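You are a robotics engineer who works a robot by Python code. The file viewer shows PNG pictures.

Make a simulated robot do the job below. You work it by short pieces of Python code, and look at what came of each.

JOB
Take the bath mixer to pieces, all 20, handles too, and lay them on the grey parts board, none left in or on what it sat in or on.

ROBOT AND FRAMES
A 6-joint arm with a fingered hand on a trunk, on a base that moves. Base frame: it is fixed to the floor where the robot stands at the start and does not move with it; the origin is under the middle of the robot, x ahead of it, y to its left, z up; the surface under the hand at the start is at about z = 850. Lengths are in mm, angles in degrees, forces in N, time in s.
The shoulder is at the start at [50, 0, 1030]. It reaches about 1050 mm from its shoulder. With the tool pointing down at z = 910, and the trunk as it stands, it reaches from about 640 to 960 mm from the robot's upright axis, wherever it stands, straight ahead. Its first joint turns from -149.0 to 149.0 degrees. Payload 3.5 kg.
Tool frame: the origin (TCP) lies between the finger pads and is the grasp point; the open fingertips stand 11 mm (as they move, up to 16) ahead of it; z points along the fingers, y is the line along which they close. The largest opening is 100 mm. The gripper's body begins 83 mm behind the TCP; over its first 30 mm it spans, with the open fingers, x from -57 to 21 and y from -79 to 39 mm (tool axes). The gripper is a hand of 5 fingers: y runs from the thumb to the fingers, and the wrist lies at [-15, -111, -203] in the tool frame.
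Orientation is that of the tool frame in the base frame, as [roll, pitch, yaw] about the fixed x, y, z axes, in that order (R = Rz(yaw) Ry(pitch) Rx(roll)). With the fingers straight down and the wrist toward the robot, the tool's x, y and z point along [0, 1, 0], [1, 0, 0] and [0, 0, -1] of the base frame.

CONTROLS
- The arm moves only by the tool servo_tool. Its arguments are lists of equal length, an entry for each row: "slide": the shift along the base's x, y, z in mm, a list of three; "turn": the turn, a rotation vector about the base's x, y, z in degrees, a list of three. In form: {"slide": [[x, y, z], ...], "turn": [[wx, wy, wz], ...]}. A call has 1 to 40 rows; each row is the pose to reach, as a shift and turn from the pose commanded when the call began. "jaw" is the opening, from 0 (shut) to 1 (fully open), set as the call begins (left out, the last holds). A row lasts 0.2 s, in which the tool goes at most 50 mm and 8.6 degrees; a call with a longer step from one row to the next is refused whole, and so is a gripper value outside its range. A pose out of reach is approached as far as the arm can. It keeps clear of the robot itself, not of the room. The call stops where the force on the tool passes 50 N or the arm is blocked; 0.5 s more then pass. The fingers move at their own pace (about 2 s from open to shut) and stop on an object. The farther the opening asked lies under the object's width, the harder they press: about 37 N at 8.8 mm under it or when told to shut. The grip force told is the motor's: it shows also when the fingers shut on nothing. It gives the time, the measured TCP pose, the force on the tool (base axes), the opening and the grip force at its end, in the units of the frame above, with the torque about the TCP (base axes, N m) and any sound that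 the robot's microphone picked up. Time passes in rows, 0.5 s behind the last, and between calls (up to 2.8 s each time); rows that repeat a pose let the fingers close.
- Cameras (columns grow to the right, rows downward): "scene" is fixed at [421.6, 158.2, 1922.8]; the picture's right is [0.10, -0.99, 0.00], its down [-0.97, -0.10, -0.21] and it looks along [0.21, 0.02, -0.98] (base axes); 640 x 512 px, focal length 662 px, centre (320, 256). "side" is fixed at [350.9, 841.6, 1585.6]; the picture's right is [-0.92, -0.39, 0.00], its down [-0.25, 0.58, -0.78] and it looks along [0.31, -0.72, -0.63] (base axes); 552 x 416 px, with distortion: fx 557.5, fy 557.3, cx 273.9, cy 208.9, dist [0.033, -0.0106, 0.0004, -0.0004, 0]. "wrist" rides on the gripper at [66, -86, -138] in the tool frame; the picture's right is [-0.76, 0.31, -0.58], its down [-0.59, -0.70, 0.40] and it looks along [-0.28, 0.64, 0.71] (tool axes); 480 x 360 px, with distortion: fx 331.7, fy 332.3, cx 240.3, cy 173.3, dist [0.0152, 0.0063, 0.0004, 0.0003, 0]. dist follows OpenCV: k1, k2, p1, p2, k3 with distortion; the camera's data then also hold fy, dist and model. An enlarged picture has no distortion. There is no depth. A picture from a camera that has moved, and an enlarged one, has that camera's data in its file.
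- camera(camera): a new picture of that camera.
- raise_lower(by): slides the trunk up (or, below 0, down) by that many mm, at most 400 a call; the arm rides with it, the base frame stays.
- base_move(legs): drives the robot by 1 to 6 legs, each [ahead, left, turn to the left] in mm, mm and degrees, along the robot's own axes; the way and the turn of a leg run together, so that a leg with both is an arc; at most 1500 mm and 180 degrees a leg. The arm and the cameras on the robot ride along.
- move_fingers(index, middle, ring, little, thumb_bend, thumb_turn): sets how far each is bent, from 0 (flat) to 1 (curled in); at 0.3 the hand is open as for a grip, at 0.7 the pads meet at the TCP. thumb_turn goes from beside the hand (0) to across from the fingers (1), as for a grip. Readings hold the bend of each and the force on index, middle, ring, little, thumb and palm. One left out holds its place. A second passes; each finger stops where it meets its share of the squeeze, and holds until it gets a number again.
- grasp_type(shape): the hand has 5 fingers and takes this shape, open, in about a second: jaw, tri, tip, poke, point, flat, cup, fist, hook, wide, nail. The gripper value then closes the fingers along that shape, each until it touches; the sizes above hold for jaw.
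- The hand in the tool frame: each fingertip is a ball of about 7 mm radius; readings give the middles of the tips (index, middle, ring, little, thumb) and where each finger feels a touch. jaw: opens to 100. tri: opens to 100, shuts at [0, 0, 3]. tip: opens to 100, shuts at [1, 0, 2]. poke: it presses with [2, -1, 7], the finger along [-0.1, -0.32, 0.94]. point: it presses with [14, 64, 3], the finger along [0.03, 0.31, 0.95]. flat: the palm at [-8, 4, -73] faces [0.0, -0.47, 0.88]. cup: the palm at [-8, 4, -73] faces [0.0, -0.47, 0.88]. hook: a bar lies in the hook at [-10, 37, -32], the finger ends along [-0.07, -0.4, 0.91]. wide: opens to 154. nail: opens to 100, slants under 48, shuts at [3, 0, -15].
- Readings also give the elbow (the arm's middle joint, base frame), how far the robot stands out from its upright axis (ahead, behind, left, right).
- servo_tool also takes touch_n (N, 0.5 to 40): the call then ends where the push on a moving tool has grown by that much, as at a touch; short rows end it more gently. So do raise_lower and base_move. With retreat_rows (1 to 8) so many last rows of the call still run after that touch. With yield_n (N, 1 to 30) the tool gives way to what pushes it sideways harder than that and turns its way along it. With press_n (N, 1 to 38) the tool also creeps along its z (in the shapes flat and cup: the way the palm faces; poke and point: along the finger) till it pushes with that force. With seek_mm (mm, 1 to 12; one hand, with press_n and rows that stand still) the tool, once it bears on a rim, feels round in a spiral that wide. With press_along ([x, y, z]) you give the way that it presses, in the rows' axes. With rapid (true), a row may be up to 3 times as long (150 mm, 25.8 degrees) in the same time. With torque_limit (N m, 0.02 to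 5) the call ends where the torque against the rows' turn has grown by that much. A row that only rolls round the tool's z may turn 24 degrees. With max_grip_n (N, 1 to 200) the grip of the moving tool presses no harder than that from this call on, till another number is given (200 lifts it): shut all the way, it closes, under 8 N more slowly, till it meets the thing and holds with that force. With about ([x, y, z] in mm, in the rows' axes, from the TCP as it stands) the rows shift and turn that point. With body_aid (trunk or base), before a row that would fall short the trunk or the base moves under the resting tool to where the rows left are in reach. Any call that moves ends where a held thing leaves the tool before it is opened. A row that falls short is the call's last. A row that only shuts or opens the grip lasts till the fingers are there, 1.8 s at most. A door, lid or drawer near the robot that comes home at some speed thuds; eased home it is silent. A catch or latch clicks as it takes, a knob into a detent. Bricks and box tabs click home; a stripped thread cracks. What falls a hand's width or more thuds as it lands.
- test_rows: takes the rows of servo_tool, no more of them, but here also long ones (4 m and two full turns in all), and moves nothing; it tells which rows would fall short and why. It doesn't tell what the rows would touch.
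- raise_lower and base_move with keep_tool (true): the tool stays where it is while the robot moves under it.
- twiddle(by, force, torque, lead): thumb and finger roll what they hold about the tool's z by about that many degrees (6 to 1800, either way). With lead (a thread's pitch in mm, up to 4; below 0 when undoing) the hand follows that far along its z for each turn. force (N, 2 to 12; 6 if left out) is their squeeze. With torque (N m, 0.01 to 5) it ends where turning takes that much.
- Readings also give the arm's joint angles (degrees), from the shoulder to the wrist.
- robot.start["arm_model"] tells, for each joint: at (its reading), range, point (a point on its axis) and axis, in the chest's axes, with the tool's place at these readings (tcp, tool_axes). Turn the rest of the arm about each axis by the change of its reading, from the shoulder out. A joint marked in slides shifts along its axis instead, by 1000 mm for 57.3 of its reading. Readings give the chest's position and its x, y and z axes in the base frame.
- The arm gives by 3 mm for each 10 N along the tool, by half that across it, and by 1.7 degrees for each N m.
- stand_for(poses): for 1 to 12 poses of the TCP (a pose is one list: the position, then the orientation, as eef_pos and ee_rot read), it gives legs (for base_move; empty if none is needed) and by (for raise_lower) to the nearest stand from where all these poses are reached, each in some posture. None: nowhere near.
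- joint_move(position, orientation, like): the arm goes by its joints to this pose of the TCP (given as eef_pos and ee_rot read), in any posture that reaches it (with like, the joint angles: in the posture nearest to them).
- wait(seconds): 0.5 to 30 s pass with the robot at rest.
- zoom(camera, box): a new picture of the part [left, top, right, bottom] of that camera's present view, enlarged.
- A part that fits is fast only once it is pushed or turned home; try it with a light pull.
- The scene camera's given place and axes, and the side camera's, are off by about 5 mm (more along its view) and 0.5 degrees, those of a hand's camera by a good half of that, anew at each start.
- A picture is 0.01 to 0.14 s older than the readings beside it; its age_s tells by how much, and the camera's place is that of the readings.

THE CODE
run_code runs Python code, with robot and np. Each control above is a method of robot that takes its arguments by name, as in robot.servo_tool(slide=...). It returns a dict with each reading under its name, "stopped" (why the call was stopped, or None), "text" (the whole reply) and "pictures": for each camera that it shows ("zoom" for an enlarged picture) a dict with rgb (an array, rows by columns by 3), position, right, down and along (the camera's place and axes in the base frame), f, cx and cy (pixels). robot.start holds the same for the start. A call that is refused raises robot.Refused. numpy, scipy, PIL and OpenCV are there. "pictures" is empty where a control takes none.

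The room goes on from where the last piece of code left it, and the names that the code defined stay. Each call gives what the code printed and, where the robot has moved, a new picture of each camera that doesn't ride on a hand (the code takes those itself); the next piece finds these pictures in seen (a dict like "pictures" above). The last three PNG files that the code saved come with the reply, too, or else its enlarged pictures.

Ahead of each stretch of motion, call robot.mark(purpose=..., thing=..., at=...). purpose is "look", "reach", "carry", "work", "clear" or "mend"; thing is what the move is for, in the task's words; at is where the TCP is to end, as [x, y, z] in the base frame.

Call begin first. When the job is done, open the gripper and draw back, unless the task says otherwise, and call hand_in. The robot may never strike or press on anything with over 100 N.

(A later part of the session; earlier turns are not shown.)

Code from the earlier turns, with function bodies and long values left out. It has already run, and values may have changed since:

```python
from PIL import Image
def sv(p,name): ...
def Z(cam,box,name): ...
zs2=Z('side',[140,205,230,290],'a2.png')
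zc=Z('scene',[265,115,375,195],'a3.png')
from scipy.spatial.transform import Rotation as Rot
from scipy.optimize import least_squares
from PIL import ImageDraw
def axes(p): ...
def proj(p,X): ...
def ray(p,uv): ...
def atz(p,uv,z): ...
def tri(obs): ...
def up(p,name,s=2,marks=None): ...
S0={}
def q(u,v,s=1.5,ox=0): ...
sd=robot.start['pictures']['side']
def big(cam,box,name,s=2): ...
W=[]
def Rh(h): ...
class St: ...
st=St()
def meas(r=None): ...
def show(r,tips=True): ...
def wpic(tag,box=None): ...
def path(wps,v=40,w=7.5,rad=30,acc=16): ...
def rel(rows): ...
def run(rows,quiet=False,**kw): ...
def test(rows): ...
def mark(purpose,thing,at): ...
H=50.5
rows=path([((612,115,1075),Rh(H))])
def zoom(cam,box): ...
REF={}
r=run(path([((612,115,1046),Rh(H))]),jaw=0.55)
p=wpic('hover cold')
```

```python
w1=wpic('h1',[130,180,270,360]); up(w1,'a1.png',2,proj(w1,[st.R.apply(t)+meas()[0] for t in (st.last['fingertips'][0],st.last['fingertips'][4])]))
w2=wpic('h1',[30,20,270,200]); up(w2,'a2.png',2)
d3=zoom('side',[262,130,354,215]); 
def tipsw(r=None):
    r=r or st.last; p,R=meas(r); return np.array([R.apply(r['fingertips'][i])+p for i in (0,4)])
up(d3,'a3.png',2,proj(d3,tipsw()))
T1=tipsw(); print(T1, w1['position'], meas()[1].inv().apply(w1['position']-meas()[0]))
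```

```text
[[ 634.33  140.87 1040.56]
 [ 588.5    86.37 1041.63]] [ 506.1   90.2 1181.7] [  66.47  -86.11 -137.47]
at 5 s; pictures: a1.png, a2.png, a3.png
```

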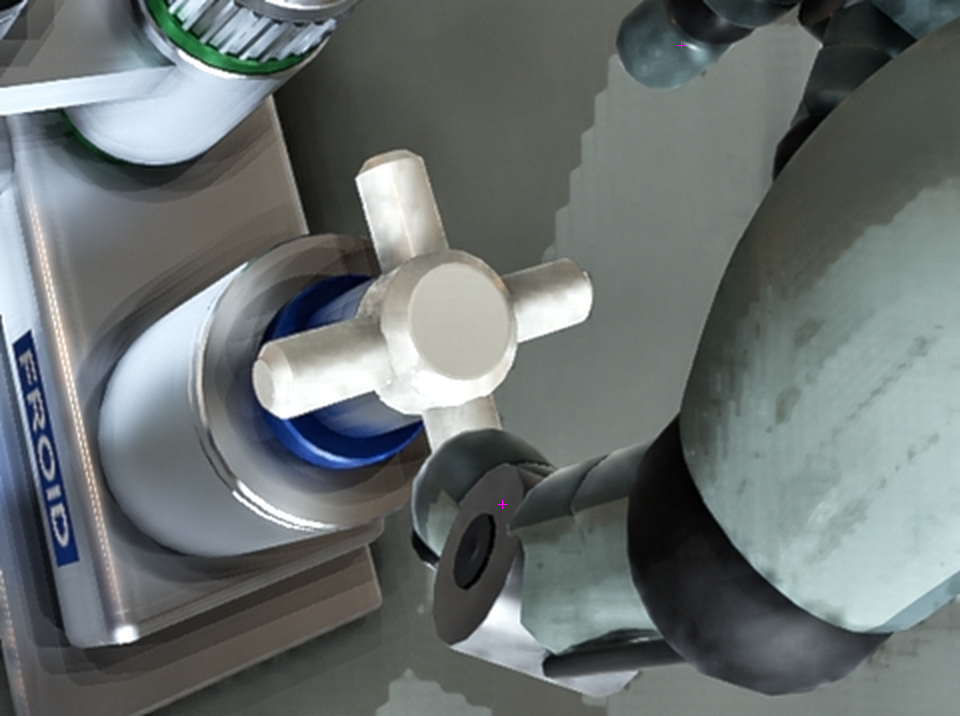

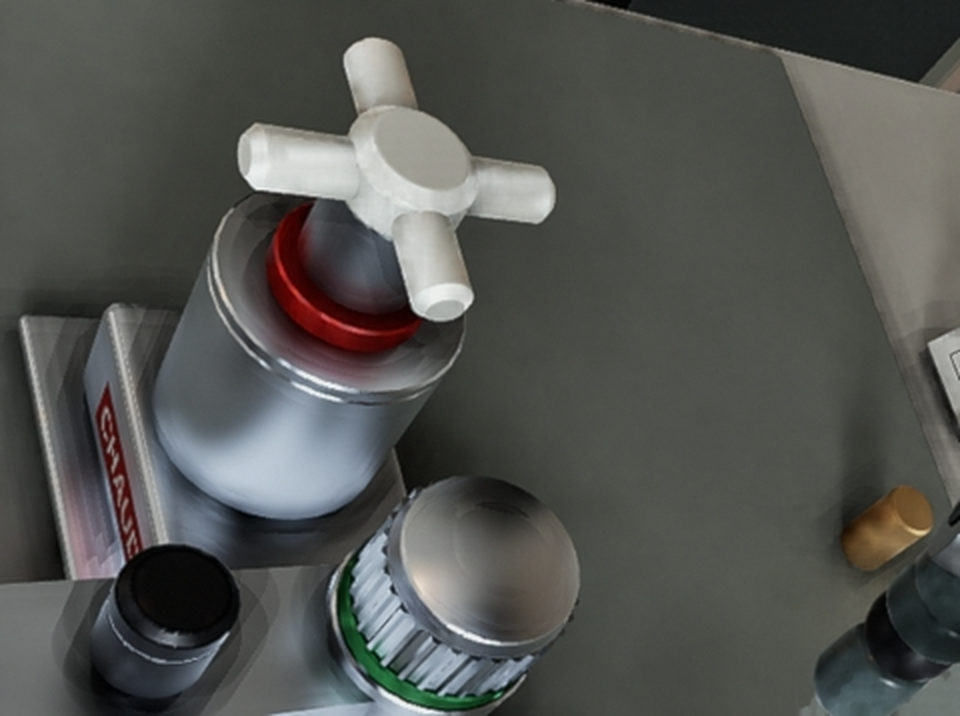

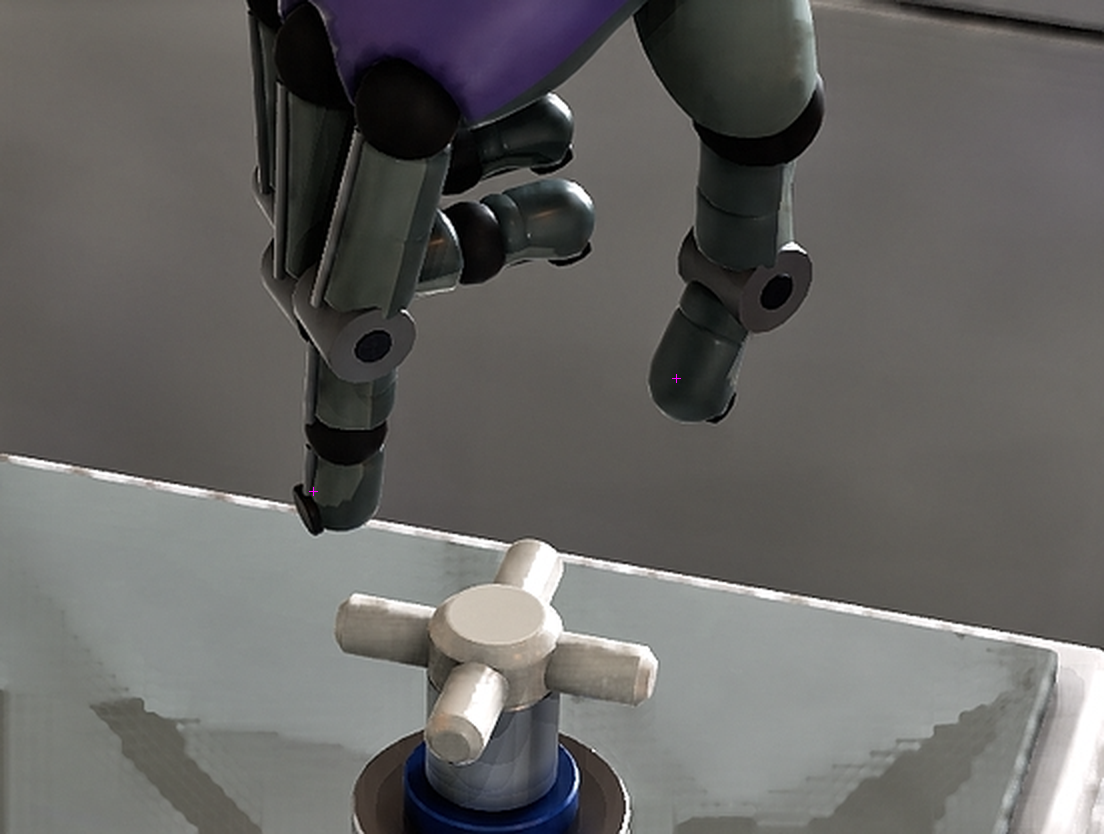

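```python
def mosaic(ps,name,s=1,cols=2):
    ims=[Image.fromarray(p['rgb']) for p in ps]; w=int(max(i.width for i in ims)*s); h=int(max(i.height for i in ims)*s)
    M=Image.new('RGB',(w*cols,h*((len(ims)+cols-1)//cols)))
    for k,i in enumerate(ims): M.paste(i.resize((int(i.width*s),int(i.height*s)),Image.LANCZOS),((k%cols)*w,(k//cols)*h))
    M.save(name); return w,h
print(mosaic([REF['sc_c1'],REF['sc_c2'],REF['sc_c3'],REF['sc_sheetL']],'a1.png'))
print(mosaic([REF['sd_c1'],REF['sd_c2'],REF['sd_c3'],REF['sd_sheet']],'a2.png'))
w3=wpic('h1',[200,20,360,140])
print(mosaic([W[1],w3,REF['sc_sheet'],REF['sc_c4']],'a3.png'))
```

```text
(640, 512)
(552, 417)
(640, 512)
at 5 s; pictures: a1.png, a2.png, a3.png
```

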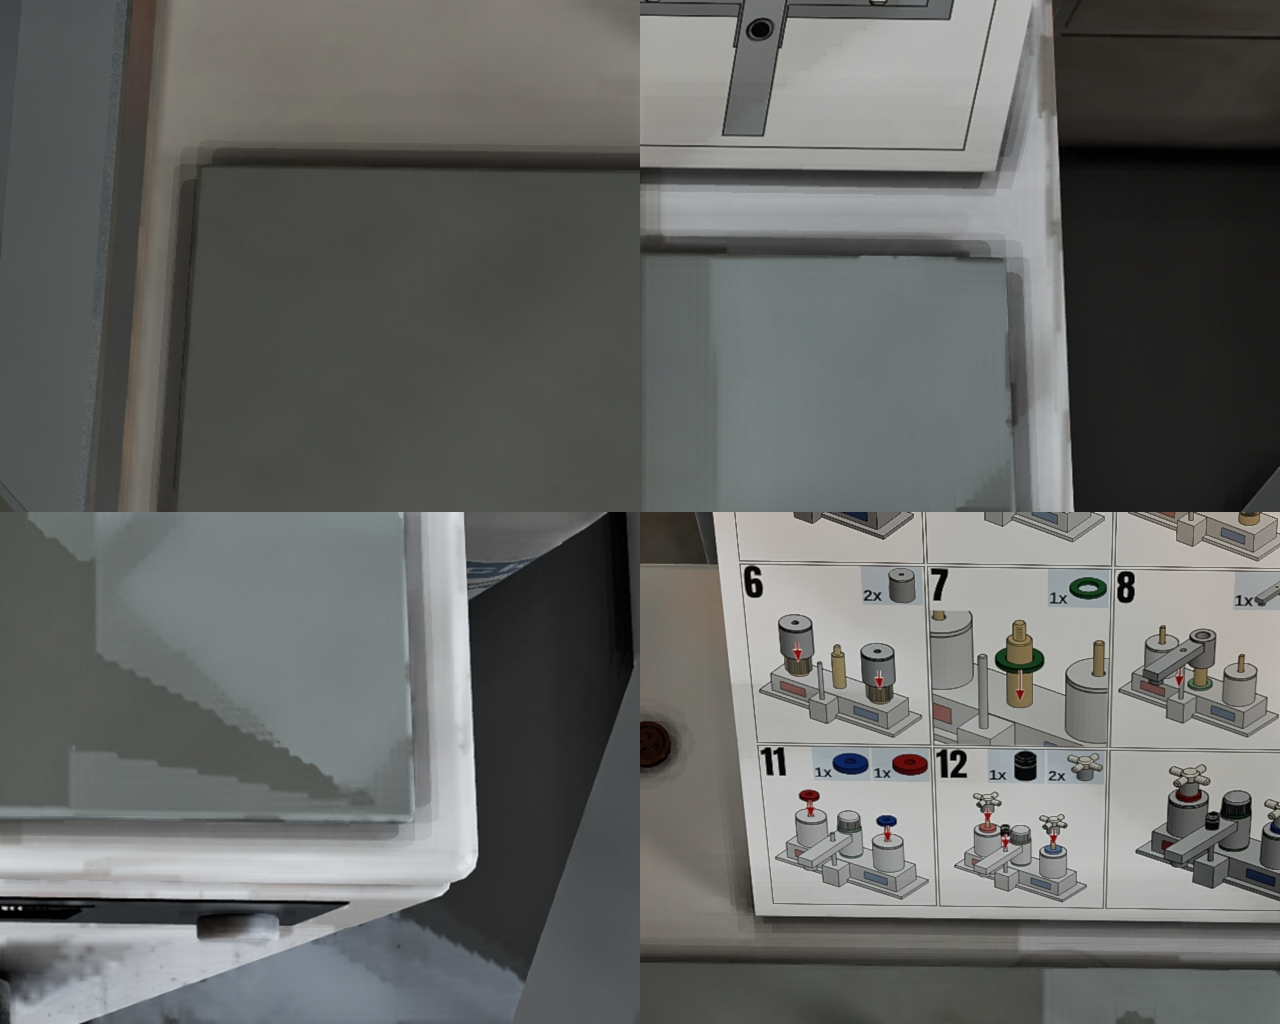

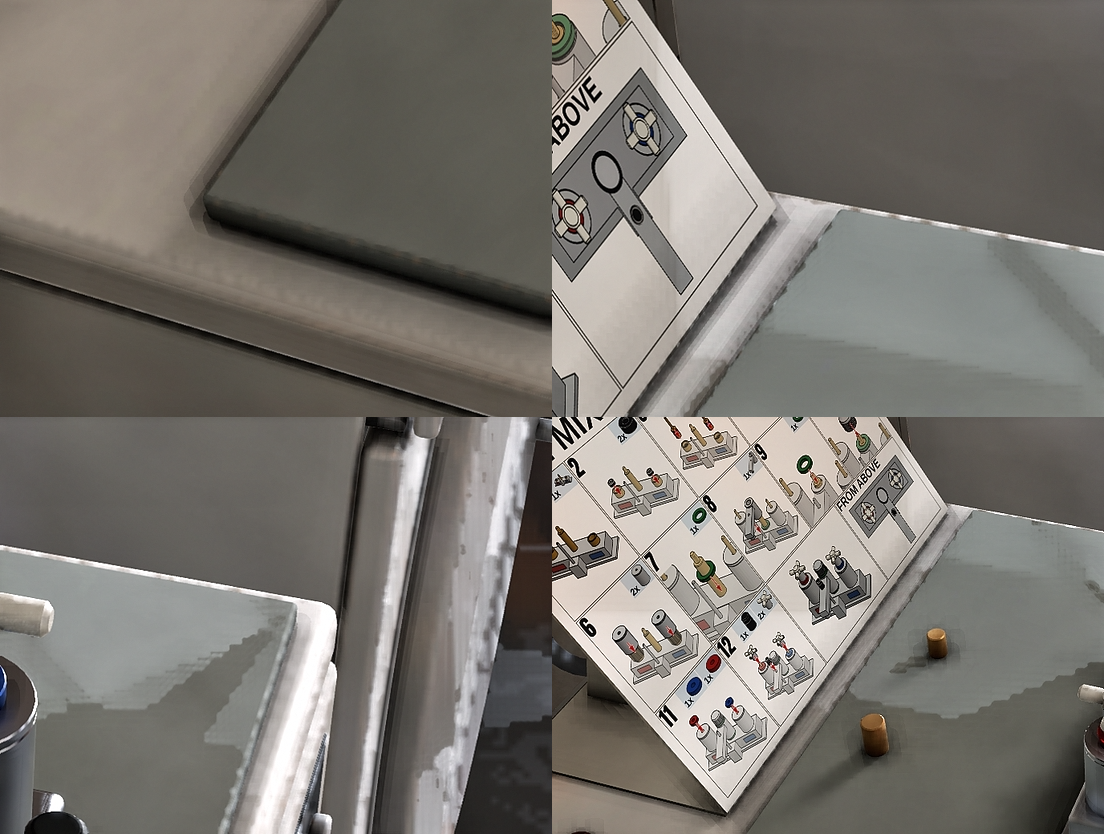

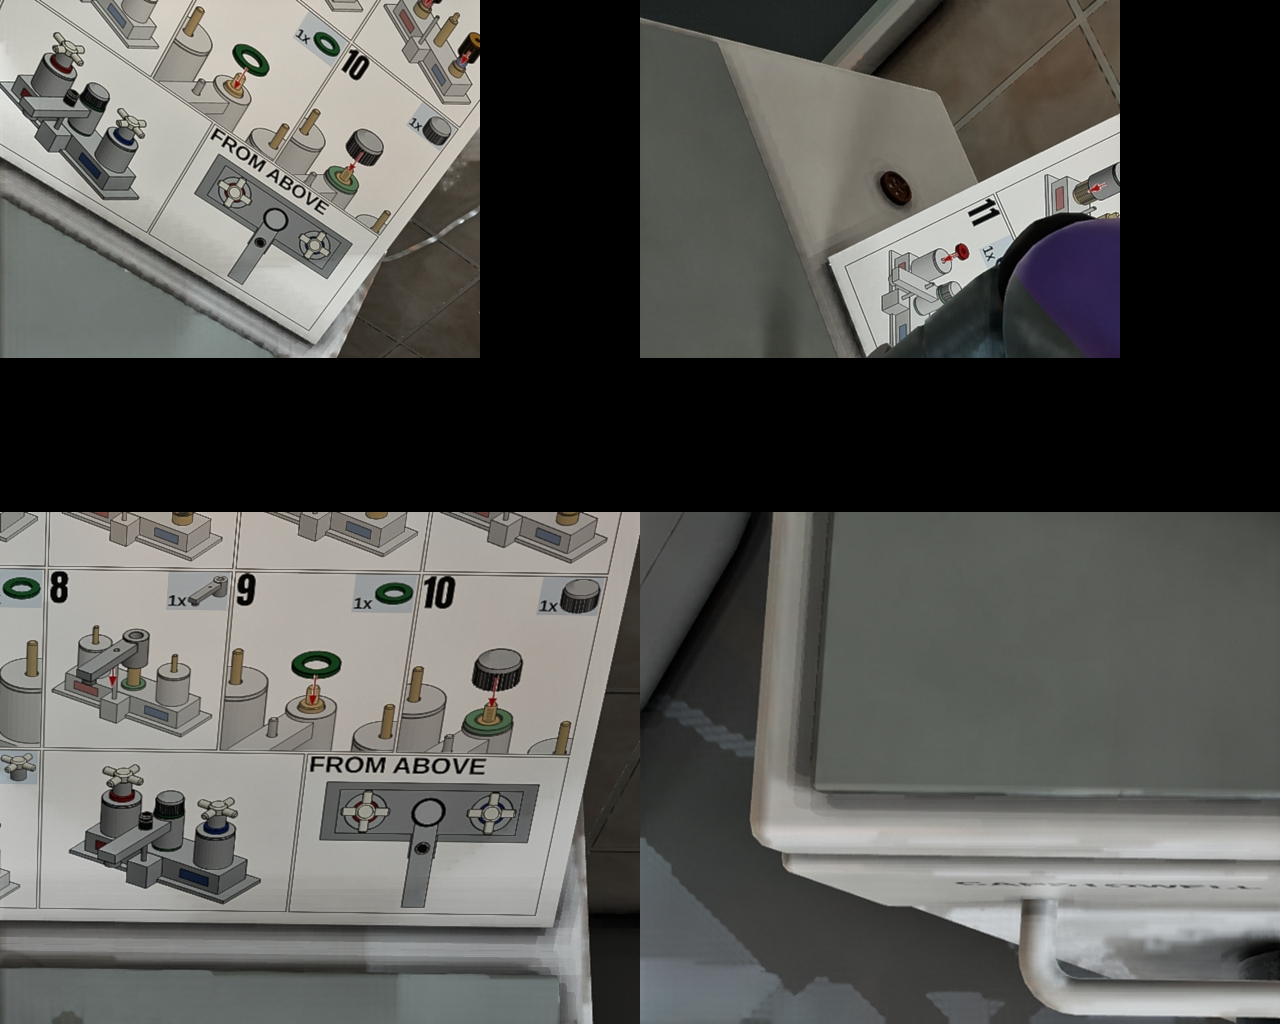

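```python
q2=lambda u,v:q(u,v,2)
zsc0=zoom('scene',[480,90,640,230]); zsd0=zoom('side',[230,0,350,95])
OBS=[]  # (name,cam,pic,uv,sigma px)
def ob(n,cam,p,uv,s=1.5): OBS.append((n,cam,p,np.array(uv,float),s))
ob('hot','sc',S0['sl'],q(316,302));ob('hot','sd',S0['d1'],q(302,85));ob('hot','w',w2,q2(425,148))
ob('cold','sc',S0['sr'],q(655,315));ob('cold','sd',d3,q2(497,614));ob('cold','w',w1,q2(461,316))
ob('knob','sc',S0['sr'],q(145,660));ob('knob','sd',S0['d2'],q(1204,354,ox=828));ob('knob','w',w2,q2(181,588))
ob('brass1','sc',zc,(106,232));ob('brass1','sd',zs2,(201,276));ob('brass1','w',w2,q2(912,510))
ob('brass2','sc',zc,(527,247));ob('brass2','sd',zs2,(335,92))
ob('bFL','sc',REF['sc_c1'],(200,166),2);ob('bFL','sd',REF['sd_c1'],(205,196),3);ob('bFL','w',w3,(79,43),2)
ob('bFR','sc',REF['sc_c2'],(365,258),3);ob('bFR','sd',REF['sd_c2'],(286,210),3)
ob('bNR','sc',REF['sc_c3'],(413,306),3);ob('bNR','sd',REF['sd_c3'],(297,185),3)
ob('shR','sc',REF['sc_c2'],(325,149));ob('shR','sd',REF['sd_c2'],(205,206));ob('shR','w',W[1],(309,329))
ob('abv','sc',REF['sc_c2'],(120,29));ob('abv','sd',REF['sd_c2'],(85,214));ob('abv','w',W[1],(260,242))
ob('abvhot','sc',REF['sc_sheet'],(365,300));ob('abvhot','sd',REF['sd_c2'],(19,215));ob('abvhot','w',W[1],(235,191))
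ob('gr9','sc',REF['sc_sheet'],(316,151));ob('gr9','sd',REF['sd_sheet'],(253,47));ob('gr9','w',W[1],(251,59))
ob('shL','sc',REF['sc_sheetL'],(133,392));ob('shL','sd',REF['sd_sheet'],(175,377));ob('shL','w',w3,(205,267))
ob('red11','sc',REF['sc_sheetL'],(169,283));ob('red11','sd',REF['sd_sheet'],(142,303));ob('red11','w',w3,(322,251))
T0=tipsw(robot.start)
FIX={'i1':T1[0],'t1':T1[1],'i0':T0[0],'t0':T0[1]}
ob('i1','sd',d3,q2(343,494),2);ob('t1','sd',d3,q2(691,380),2);ob('i1','w',w1,q2(662,45),2);ob('t1','w',w1,q2(487,502),3)
ob('i0','sd',zsd0,(105,290),3);ob('t0','sd',zsd0,(350,335),3);ob('i0','sc',zsc0,(219,120),3);ob('t0','sc',zsc0,(222,435),3)
CAL={'sc':np.zeros(6),'sd':np.zeros(6),'w':np.zeros(6)}
def corr(p,c):
    """c: shift (mm) and turn (deg) in the camera's own axes"""
    A=axes(p); o=dict(p); o['position']=np.array(p['position'])+c[:3]@A
    B=Rot.from_rotvec(c[3:],degrees=True).as_matrix().T@A
    o['right'],o['down'],o['along']=B; return o
def solve(extra=None,verbose=True):
    names=sorted({o[0] for o in OBS})
    X0={n:(FIX[n] if n in FIX else tri([(o[2],o[3]) for o in OBS if o[0]==n])[0]) for n in names}
    def unpack(x): return {'sc':x[0:6],'sd':x[6:12],'w':x[12:18]},{n:x[18+3*i:21+3*i] for i,n in enumerate(names)}
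    def res(x):
        C,X=unpack(x); r=[]
        for n,cam,p,uv,s in OBS:
            d=np.linalg.norm(X[n]-p['position']); s2=np.hypot(s,(0.4+0.0015*d)*p['f']/d) if cam=='w' else s
            r+=list((proj(corr(p,C[cam]),X[n])-uv)/s2)
        for k,f in (('sc',1),('sd',1),('w',.55)): r+=list(C[k]/(f*np.array([4,4,7,.4,.4,.4])))
        for n in FIX:
            if n in X: r+=list((X[n]-FIX[n])/1.0)
        r+=[(X['hot'][2]-X['cold'][2])/.3,(X['bFL'][2]-X['bFR'][2])/.5,(X['bFR'][2]-X['bNR'][2])/.5,(X['shL'][2]-X['shR'][2])/.5]
        if extra: r+=extra(X)
        return np.array(r)
    s=least_squares(res,np.r_[np.zeros(18),np.concatenate([X0[n] for n in names])],loss='soft_l1')
    C,X=unpack(s.x); CAL.update(C); cov=np.linalg.inv(s.jac.T@s.jac); sd_=np.sqrt(np.diag(cov))
    if verbose:
        print('cost',s.cost,C)
        for i,n in enumerate(names): print(n,X[n],sd_[18+3*i:21+3*i],[ (o[1],(proj(corr(o[2],C[o[1]]),X[n])-o[3]).round(1).tolist()) for o in OBS if o[0]==n])
    return X
X=solve()
```

```text
cost 11.309861386607622 {'sc': array([ 1.99,  1.8 , -0.66,  0.05,  0.14, -0.71]), 'sd': array([-1.88,  1.82, -3.92,  0.14, -0.18,  0.39]), 'w': array([ 2.16,  0.55,  1.06, -0.09,  0.14, -0.25])}
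abv [939.72   8.22 893.67] [1.66 1.39 1.92] [('sc', [-0.1, -0.1]), ('sd', [-0.0, -0.1]), ('w', [-0.0, 0.6])]
abvhot [946.44  38.65 910.92] [1.71 1.47 1.86] [('sc', [-0.2, -0.7]), ('sd', [0.2, -0.0]), ('w', [-0.6, 1.2])]
bFL [843.49 489.11 858.63] [2.27 2.12 1.84] [('sc', [0.2, -0.6]), ('sd', [0.6, 0.2]), ('w', [-1.5, -1.1])]
bFR [898.9  -66.86 858.64] [1.7  1.58 1.84] [('sc', [-0.7, -0.9]), ('sd', [1.7, -0.8])]
bNR [561.33 -99.97 858.71] [1.12 1.39 1.86] [('sc', [0.6, -0.1]), ('sd', [-0.1, 1.6])]
brass1 [812.24 255.83 889.12] [1.55 1.39 1.6 ] [('sc', [0.1, 0.4]), ('sd', [-0.3, 0.0]), ('w', [1.0, -0.2])]
brass2 [824.63 136.31 880.24] [1.45 1.25 1.75] [('sc', [0.1, 0.7]), ('sd', [-1.0, -0.3])]
cold [615.74 111.4  999.8 ] [0.83 0.88 1.05] [('sc', [-0.1, -0.1]), ('sd', [-0.1, 0.5]), ('w', [0.0, 1.3])]
gr9 [981.17  73.2  975.5 ] [1.99 1.49 2.16] [('sc', [0.0, 0.4]), ('sd', [-0.9, -0.4]), ('w', [0.1, 0.2])]
hot [600.86 260.54 999.75] [1.1  1.18 1.05] [('sc', [-0.1, 0.2]), ('sd', [-0.5, -0.9]), ('w', [-1.2, -0.3])]
i0 [ 795.36  -72.9  1126.35] [0.87 1.19 0.9 ] [('sd', [-0.0, 1.2]), ('sc', [3.5, 0.9])]
i1 [ 633.98  140.42 1040.48] [0.81 0.84 0.8 ] [('sd', [-0.4, 0.1]), ('w', [0.2, -0.8])]
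knob [558.88 181.13 979.67] [0.97 1.02 1.19] [('sc', [0.1, 0.4]), ('sd', [0.1, 0.2]), ('w', [2.2, -0.5])]
red11 [920.29 327.46 913.56] [2.09 1.73 1.99] [('sc', [0.0, 0.1]), ('sd', [0.1, 0.3]), ('w', [0.8, -0.0])]
shL [888.02 345.81 861.18] [2.2  1.83 2.07] [('sc', [0.5, -0.9]), ('sd', [1.3, 3.4]), ('w', [0.3, -0.8])]
shR [927.63 -53.81 861.11] [1.66 1.45 2.05] [('sc', [-0.4, -0.1]), ('sd', [0.0, -0.5]), ('w', [0.2, 2.3])]
t0 [ 681.79  -78.38 1123.49] [0.83 0.9  0.87] [('sd', [1.2, 0.1]), ('sc', [-1.3, -2.0])]
t1 [ 589.62   86.27 1041.52] [0.94 0.79 0.82] [('sd', [1.1, -0.3]), ('w', [-0.9, -1.4])]
at 5 s; pictures: 052_zoom.png, 053_zoom.png
```

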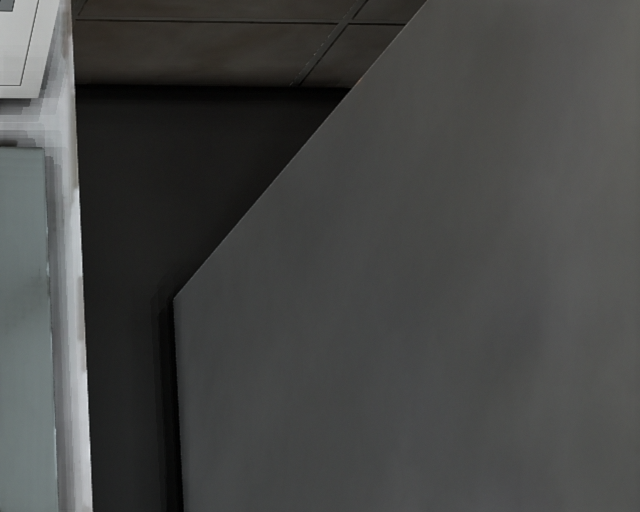

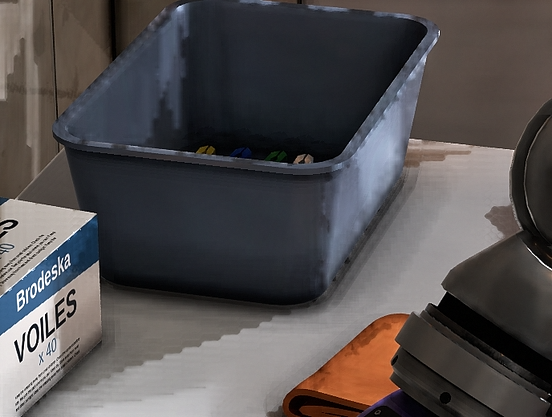

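```python
def cc(p,cam): return corr(p,CAL[cam])
COLD=X['cold'][:2].copy(); HOT=X['hot'][:2].copy(); MID=(COLD+HOT)/2; ROD=X['knob'][:2].copy(); ZB=858.5
def circ(c,z,r,n=60):
    t=np.linspace(0,2*np.pi,n); return np.c_[c[0]+r*np.cos(t),c[1]+r*np.sin(t),np.full(n,z)]
def over(p,cam,curves,s=2,name=None,pts=None):
    P=cc(p,cam); im=Image.fromarray(p['rgb']); im=im.resize((int(im.width*s),int(im.height*s)),Image.LANCZOS); d=ImageDraw.Draw(im)
    for c in curves:
        for u,v in (np.atleast_2d(proj(P,c))+.5)*s-.5: d.ellipse([u-1,v-1,u+1,v+1],fill=(255,255,0))
    if pts is not None:
        for u,v in (np.atleast_2d(proj(P,pts))+.5)*s-.5: d.line([u-6,v,u+6,v],fill=(255,0,255));d.line([u,v-6,u,v+6],fill=(255,0,255))
    if name: im.save(name)
    return im
cv=[]
for c in (COLD,HOT): cv+=[circ(c,999.8,8.5,24),circ(c,956,25),circ(c,962,15.5),circ(c,896,25),circ(c,962,11.3,30)]
cv+=[circ(MID,960,19),circ(MID,964,18),circ(MID,980,17),circ(MID,899,19),circ(ROD,979.7,6.5,20),circ(ROD,958,8.5,24)]
over(S0['d1'],'sd',cv,name='a1.png');over(S0['d2'],'sd',cv,name='a2.png');over(w2,'w',cv,name='a3.png')
```

```text
at 5 s; pictures: a1.png, a2.png, a3.png
```

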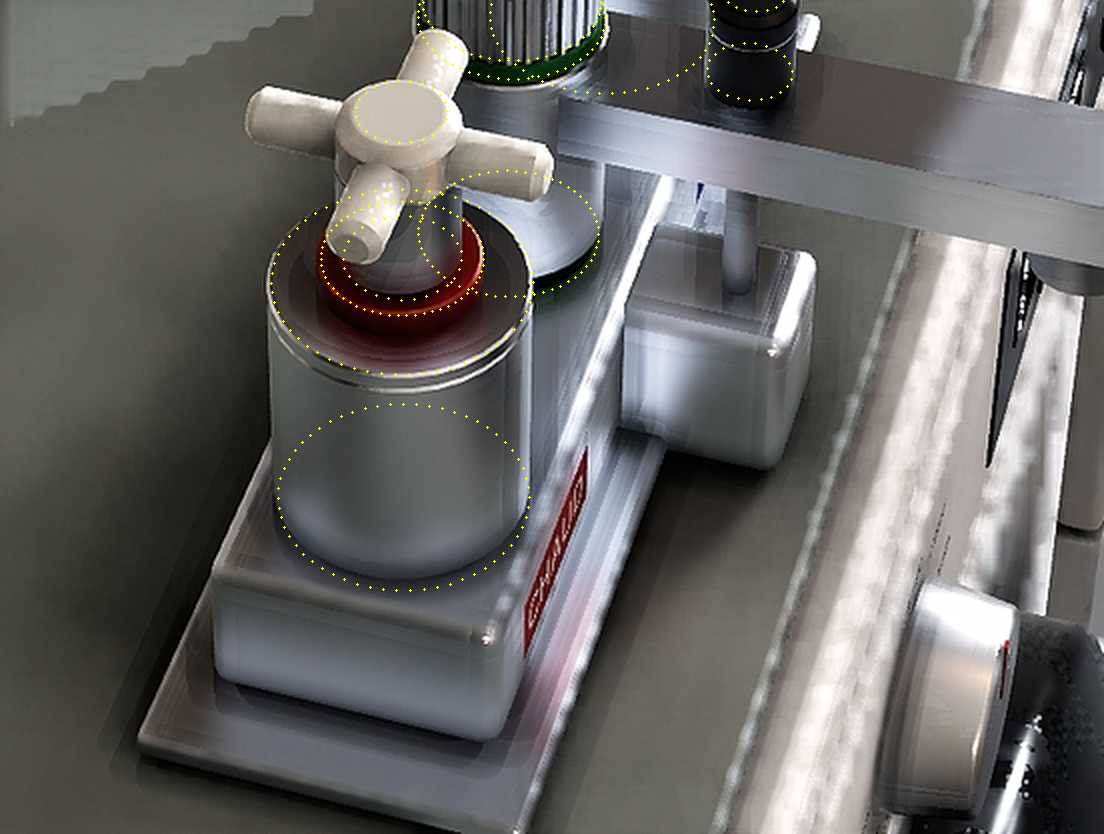

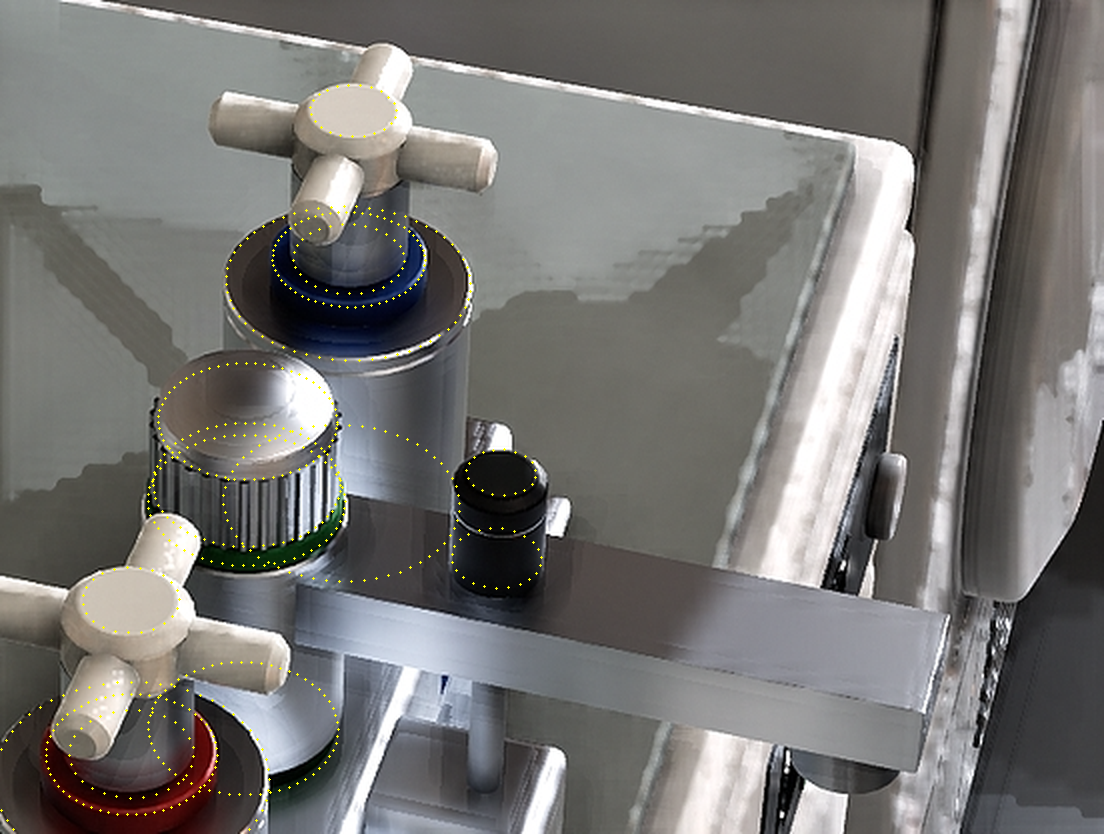

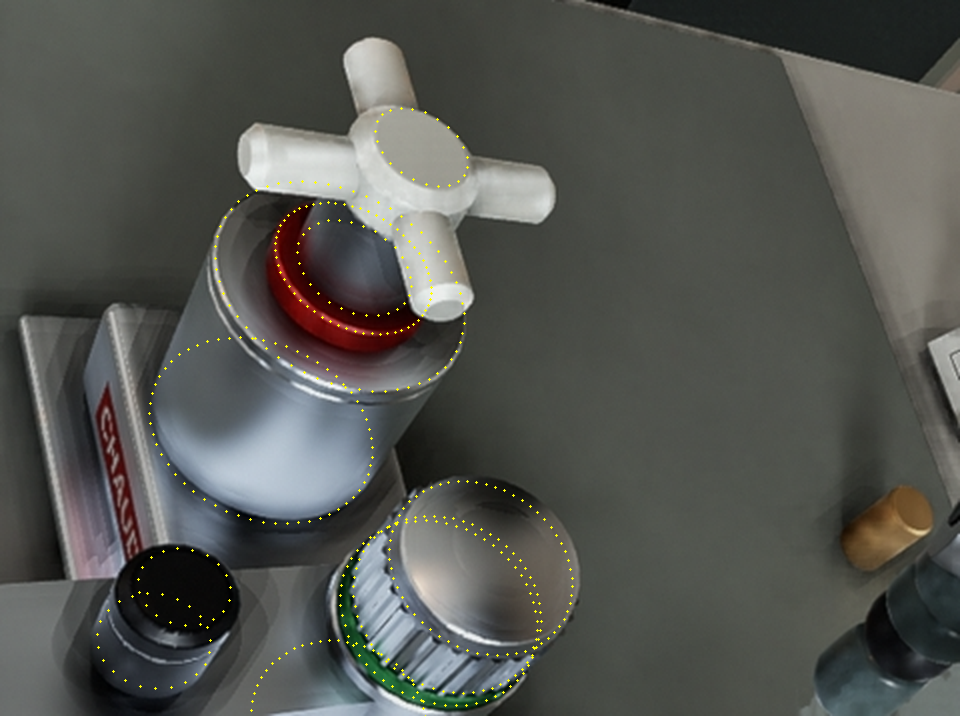

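```python
HB=5.7
def B(u,v):
    a=np.radians(HB); return MID+np.array([u*np.cos(a)-v*np.sin(a),u*np.sin(a)+v*np.cos(a)])
def toB(p):
    a=np.radians(HB); d=np.array(p[:2])-MID; return np.array([d[0]*np.cos(a)+d[1]*np.sin(a),-d[0]*np.sin(a)+d[1]*np.cos(a)])
def P3(xy,z): return np.array([xy[0],xy[1],z],float)
def sync(k=0.6):
    p,R=meas(); st.p=st.p+k*(p-st.p)
def tcp(xy,z,h,off=(0.5,-0.8)):
    return P3(xy,z)-Rh(h).apply([off[0],off[1],0])
def still(n=1): return [(st.p.copy(),st.R)]*n
def look(c,name='a1.png',w=46,wr=60,s=1.6):
    """side and wrist close-ups round the point c"""
    u,v=proj(cc(sd,'sd'),c); a=zoom('side',[max(0,u-w),max(0,v-w*.76),min(552,u+w),min(416,v+w*.76)])
    p0=wpic('full'); u,v=proj(cc(p0,'w'),c); u=np.clip(u,wr*4/3,480-wr*4/3); v=np.clip(v,wr,360-wr)
    b=wpic('z',[float(u-wr*4/3),float(v-wr),float(u+wr*4/3),float(v+wr)])
    return a,b
def two(a,b,curves=(),name='a1.png',s=1.5,pts=None):
    if pts is None: pts=tipsw()
    i1=over(a,'sd',curves,s,pts=pts); i2=over(b,'w',curves,s*417/360,pts=pts)
    M=Image.new('RGB',(i1.width+i2.width,max(i1.height,i2.height))); M.paste(i1,(0,0)); M.paste(i2,(i1.width,0)); M.save(name)
H=50.7
sync(1.0)
g=tcp(COLD,992.5,H)
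mark('reach','cold handle',g)
r=run(path([(g+[0,0,25],Rh(H)),(g,Rh(H))],v=25,acc=10),jaw=0.40)
a,b=look(P3(COLD,992)); two(a,b,[circ(COLD,999.8,8.5,24)])
```

```text
t 6.5 pos [615.8, 112.7, 995.4] rot [179.9, -0.1, 140.8] F [-0.4, 0.0, -0.7] M [0.03, 0.02, -0.02] open 33.9 grip 0.1 stop None
   ff [0.1, 0.1, 0.0, 0.0, 0.0, 0.0] tips [[-0.2, 24.9, 3.8], [-9.4, -11.9, -31.7], [-24.3, -16.7, -40.7], [-32.8, -15.8, -49.0], [-0.2, -27.2, 2.9]]
   | joints allow a turn about the tool's z of: [130.0, -10.0]
at 9 s; pictures: scene, side, a1.png
```

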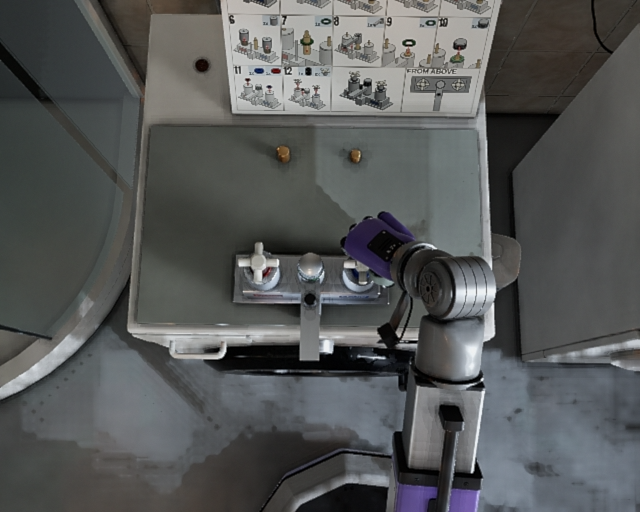

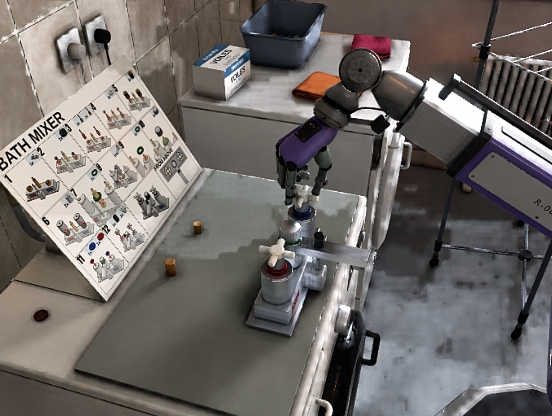

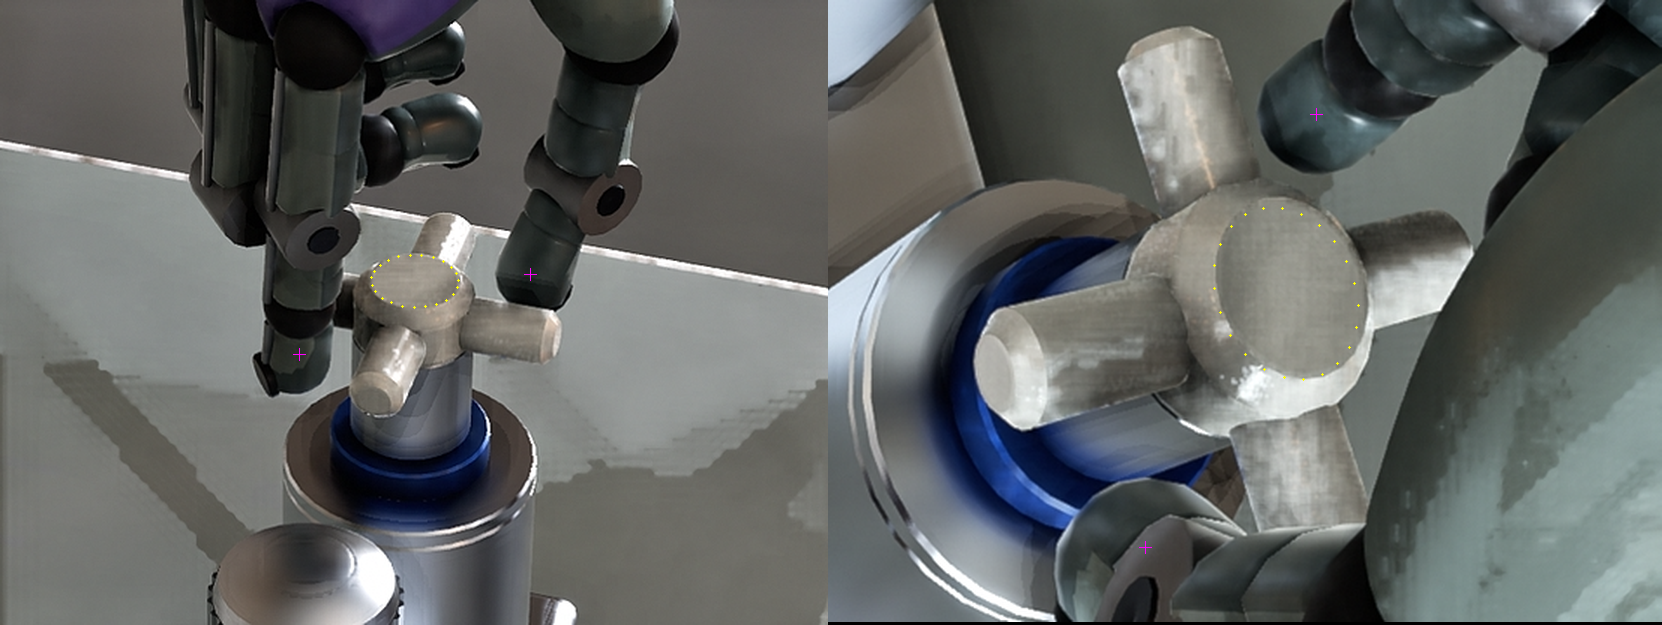

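```python
r=run(still(1),jaw=0.0,max_grip_n=15)
print(r['text'])
mark('work','cold handle',st.p+[0,0,38])
r=run(path([(st.p+[0,0,38],None)],v=8,acc=4),touch_n=12)
a,b=look(P3(COLD,1000)); two(a,b,[circ(COLD,962,15.5,40)])
```

```text
t 12.8 pos [615.7, 112.1, 994.6] rot [179.9, -0.1, 140.8] F [-0.5, 0.9, 0.6] M [-0.01, 0.01, -0.01] open 18.2 grip 14.9 stop None
   ff [14.7, 0.0, 0.1, 0.1, 13.8, 0.1] tips [[0.9, 14.1, 3.1], [-9.6, -15.2, -39.8], [-22.5, -18.1, -47.8], [-31.8, -17.8, -56.6], [0.2, -17.4, 2.8]]
   | mean force: [0.29, 0.42, -0.04]
   | touch: [[1.2, 10.7, 3.7], -, -, -, [0.4, -13.1, 3.1]]
   | joints allow a turn about the tool's z of: [130.0, -10.0]
clock: 12.8
eef_pos: [615.7, 112.1, 994.6]
ee_rot: [179.9, -0.1, 140.8]
contact_force: [-0.5, 0.9, 0.6]
mean force: [0.29, 0.42, -0.04]
moment: [-0.01, 0.01, -0.01]
opening: 18.2
gripper_force: 14.9
shape: tip
bend: [0.64, 0.96, 0.98, 1.0, 0.62, 1.0]
finger forces: [14.7, 0.0, 0.1, 0.1, 13.8, 0.1]
fingertips: [[0.9, 14.1, 3.1], [-9.6, -15.2, -39.8], [-22.5, -18.1, -47.8], [-31.8, -17.8, -56.6], [0.2, -17.4, 2.8]]
touch: [[1.2, 10.7, 3.7], -, -, -, [0.4, -13.1, 3.1]]
joint angles: [-1.7, 116.1, 0.0, 4.9, 27.2, -89.9, -42.7]
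elbow: [468.6, 11.7, 1153.1]
joints allow a turn about the tool's z of: [130.0, -10.0]
trunk travel left (down, up): [-445.0, 265.0]
robot x, y, heading: [-1.2, 0.5, 0.2]
stands out: [679.0, 310.0, 310.0, 310.0]
chest position: [-0.3, 1.3, 949.2]
chest axes: [[1.0, 0.0, -0.0007], [0.0, 1.0, -0.0008], [0.0007, 0.0008, 1.0]]
t 15.0 pos [615.3, 113.2, 1032.5] rot [179.9, -0.1, 140.8] F [-0.1, 0.3, -0.2] M [-0.01, 0.03, 0.02] open 17.3 grip 15.2 stop None
   ff [14.7, 0.0, 0.0, 0.1, 14.6, 0.1] tips [[0.9, 14.1, 3.1], [-8.1, -16.4, -47.3], [-23.0, -20.3, -55.1], [-31.8, -17.2, -62.0], [0.2, -17.4, 2.8]]
   | touch: [[0.8, 10.1, 3.3], -, -, -, [-0.1, -13.2, 3.3]]
   | joints allow a turn about the tool's z of: [120.0, -10.0]
   | heard: pop
at 15 s; pictures: scene, side, a1.png
```

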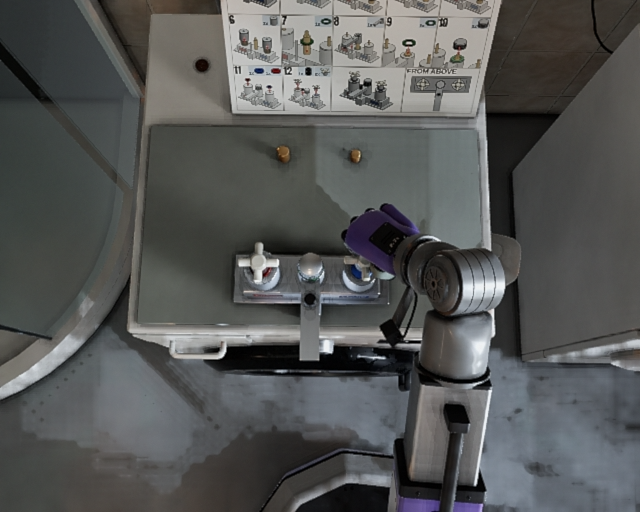

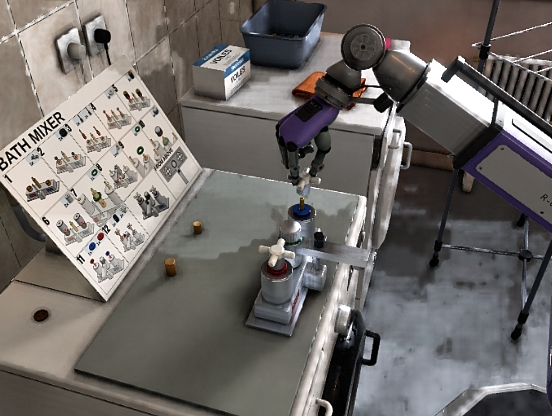

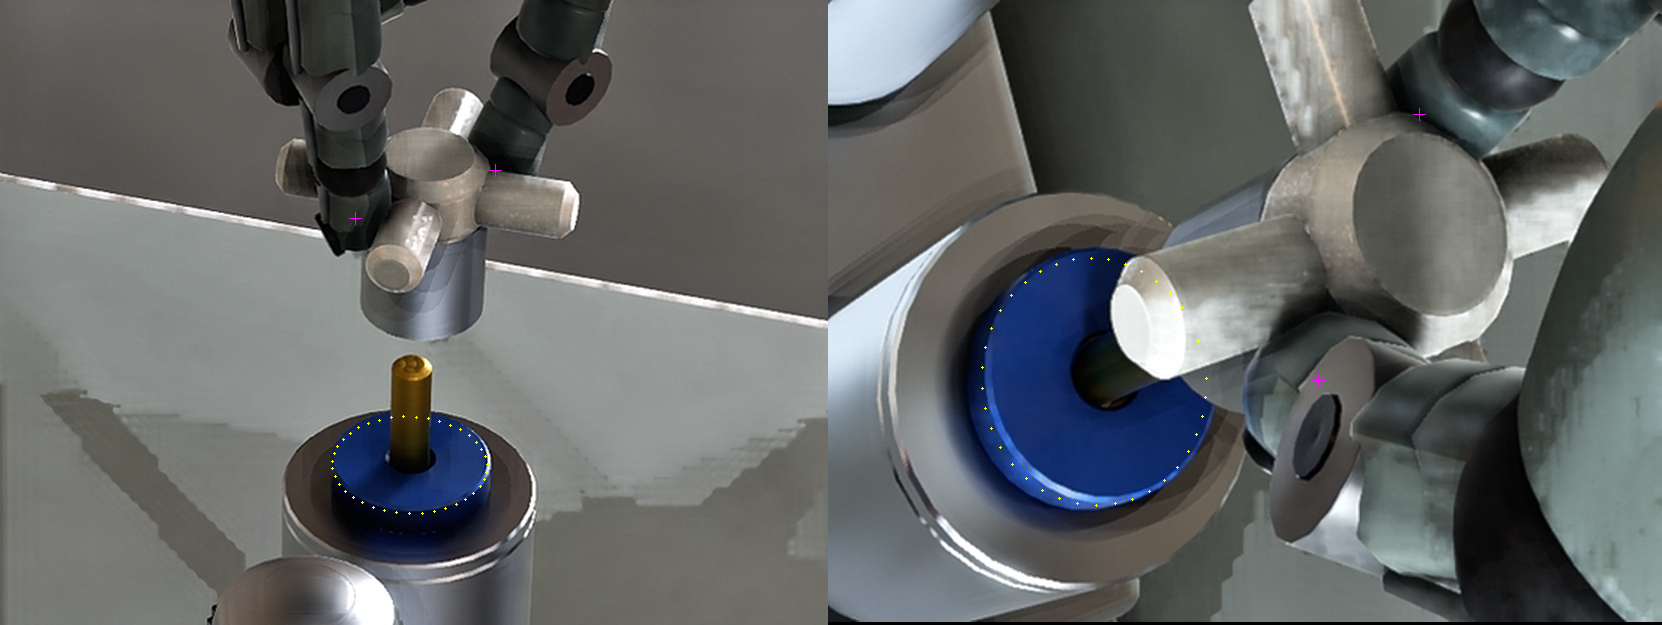

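```python
sync(1.0)
def touchdown(depth=14,n=2.0,step=3.0):
    k=int(np.ceil(depth/step))
    return run([(st.p+[0,0,-depth*(i+1)/k],st.R) for i in range(k)],touch_n=n)
PL={}
PL['cold handle']=B(215,-235)
g=tcp(PL['cold handle'],890,H)
mark('carry','cold handle',g)
rows=path([(P3(0.25*st.p[:2]+0.75*g[:2],1000),None),(g+[0,0,45],None),(g+[0,0,7],None)],rad=[80,25])
r=run(rows)
r=touchdown(13)
a,b=look(P3(PL['cold handle'],875)); two(a,b,[circ(PL['cold handle'],ZB,11.5,30)])
```

```text
t 18.3 pos [845.3, -26.8, 898.5] rot [179.9, -0.1, 140.8] F [0.3, 0.6, -0.3] M [0.03, 0.0, 0.0] open 16.2 grip 15.3 stop None
   ff [15.4, 0.0, 0.0, 0.0, 15.3, 0.0] tips [[1.6, 14.8, 3.4], [-8.6, -16.0, -48.7], [-22.4, -19.5, -54.8], [-32.1, -17.1, -63.4], [-0.4, -16.8, 3.7]]
   | touch: [[1.8, 11.4, 2.7], -, -, -, [0.5, -13.6, 3.4]]
   | joints allow a turn about the tool's z of: [150.0, -10.0]
t 19.8 pos [844.8, -27.2, 890.6] rot [179.9, -0.1, 140.8] F [0.7, -0.2, 1.2] M [-0.02, 0.02, 0.01] open 16.2 grip 15.1 stop stopped in row 5: the force on the tool changed by as much as was asked; the commanded pose now lies on the row's line, as far along as the tool got
   ff [15.5, 0.0, 0.0, 0.0, 15.6, 0.1] tips [[1.6, 14.8, 3.4], [-8.6, -16.0, -48.7], [-22.4, -19.5, -54.8], [-32.1, -17.1, -63.4], [-0.4, -16.8, 3.7]]
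   | touch: [[0.7, 10.8, 2.7], -, -, -, [0.3, -12.7, 3.1]]
   | joints allow a turn about the tool's z of: [150.0, -10.0]
   | stopped in row 5: the force on the tool changed by as much as was asked; the commanded pose now lies on the row's line, as far along as the tool got
at 20 s; pictures: scene, side, a1.png
```

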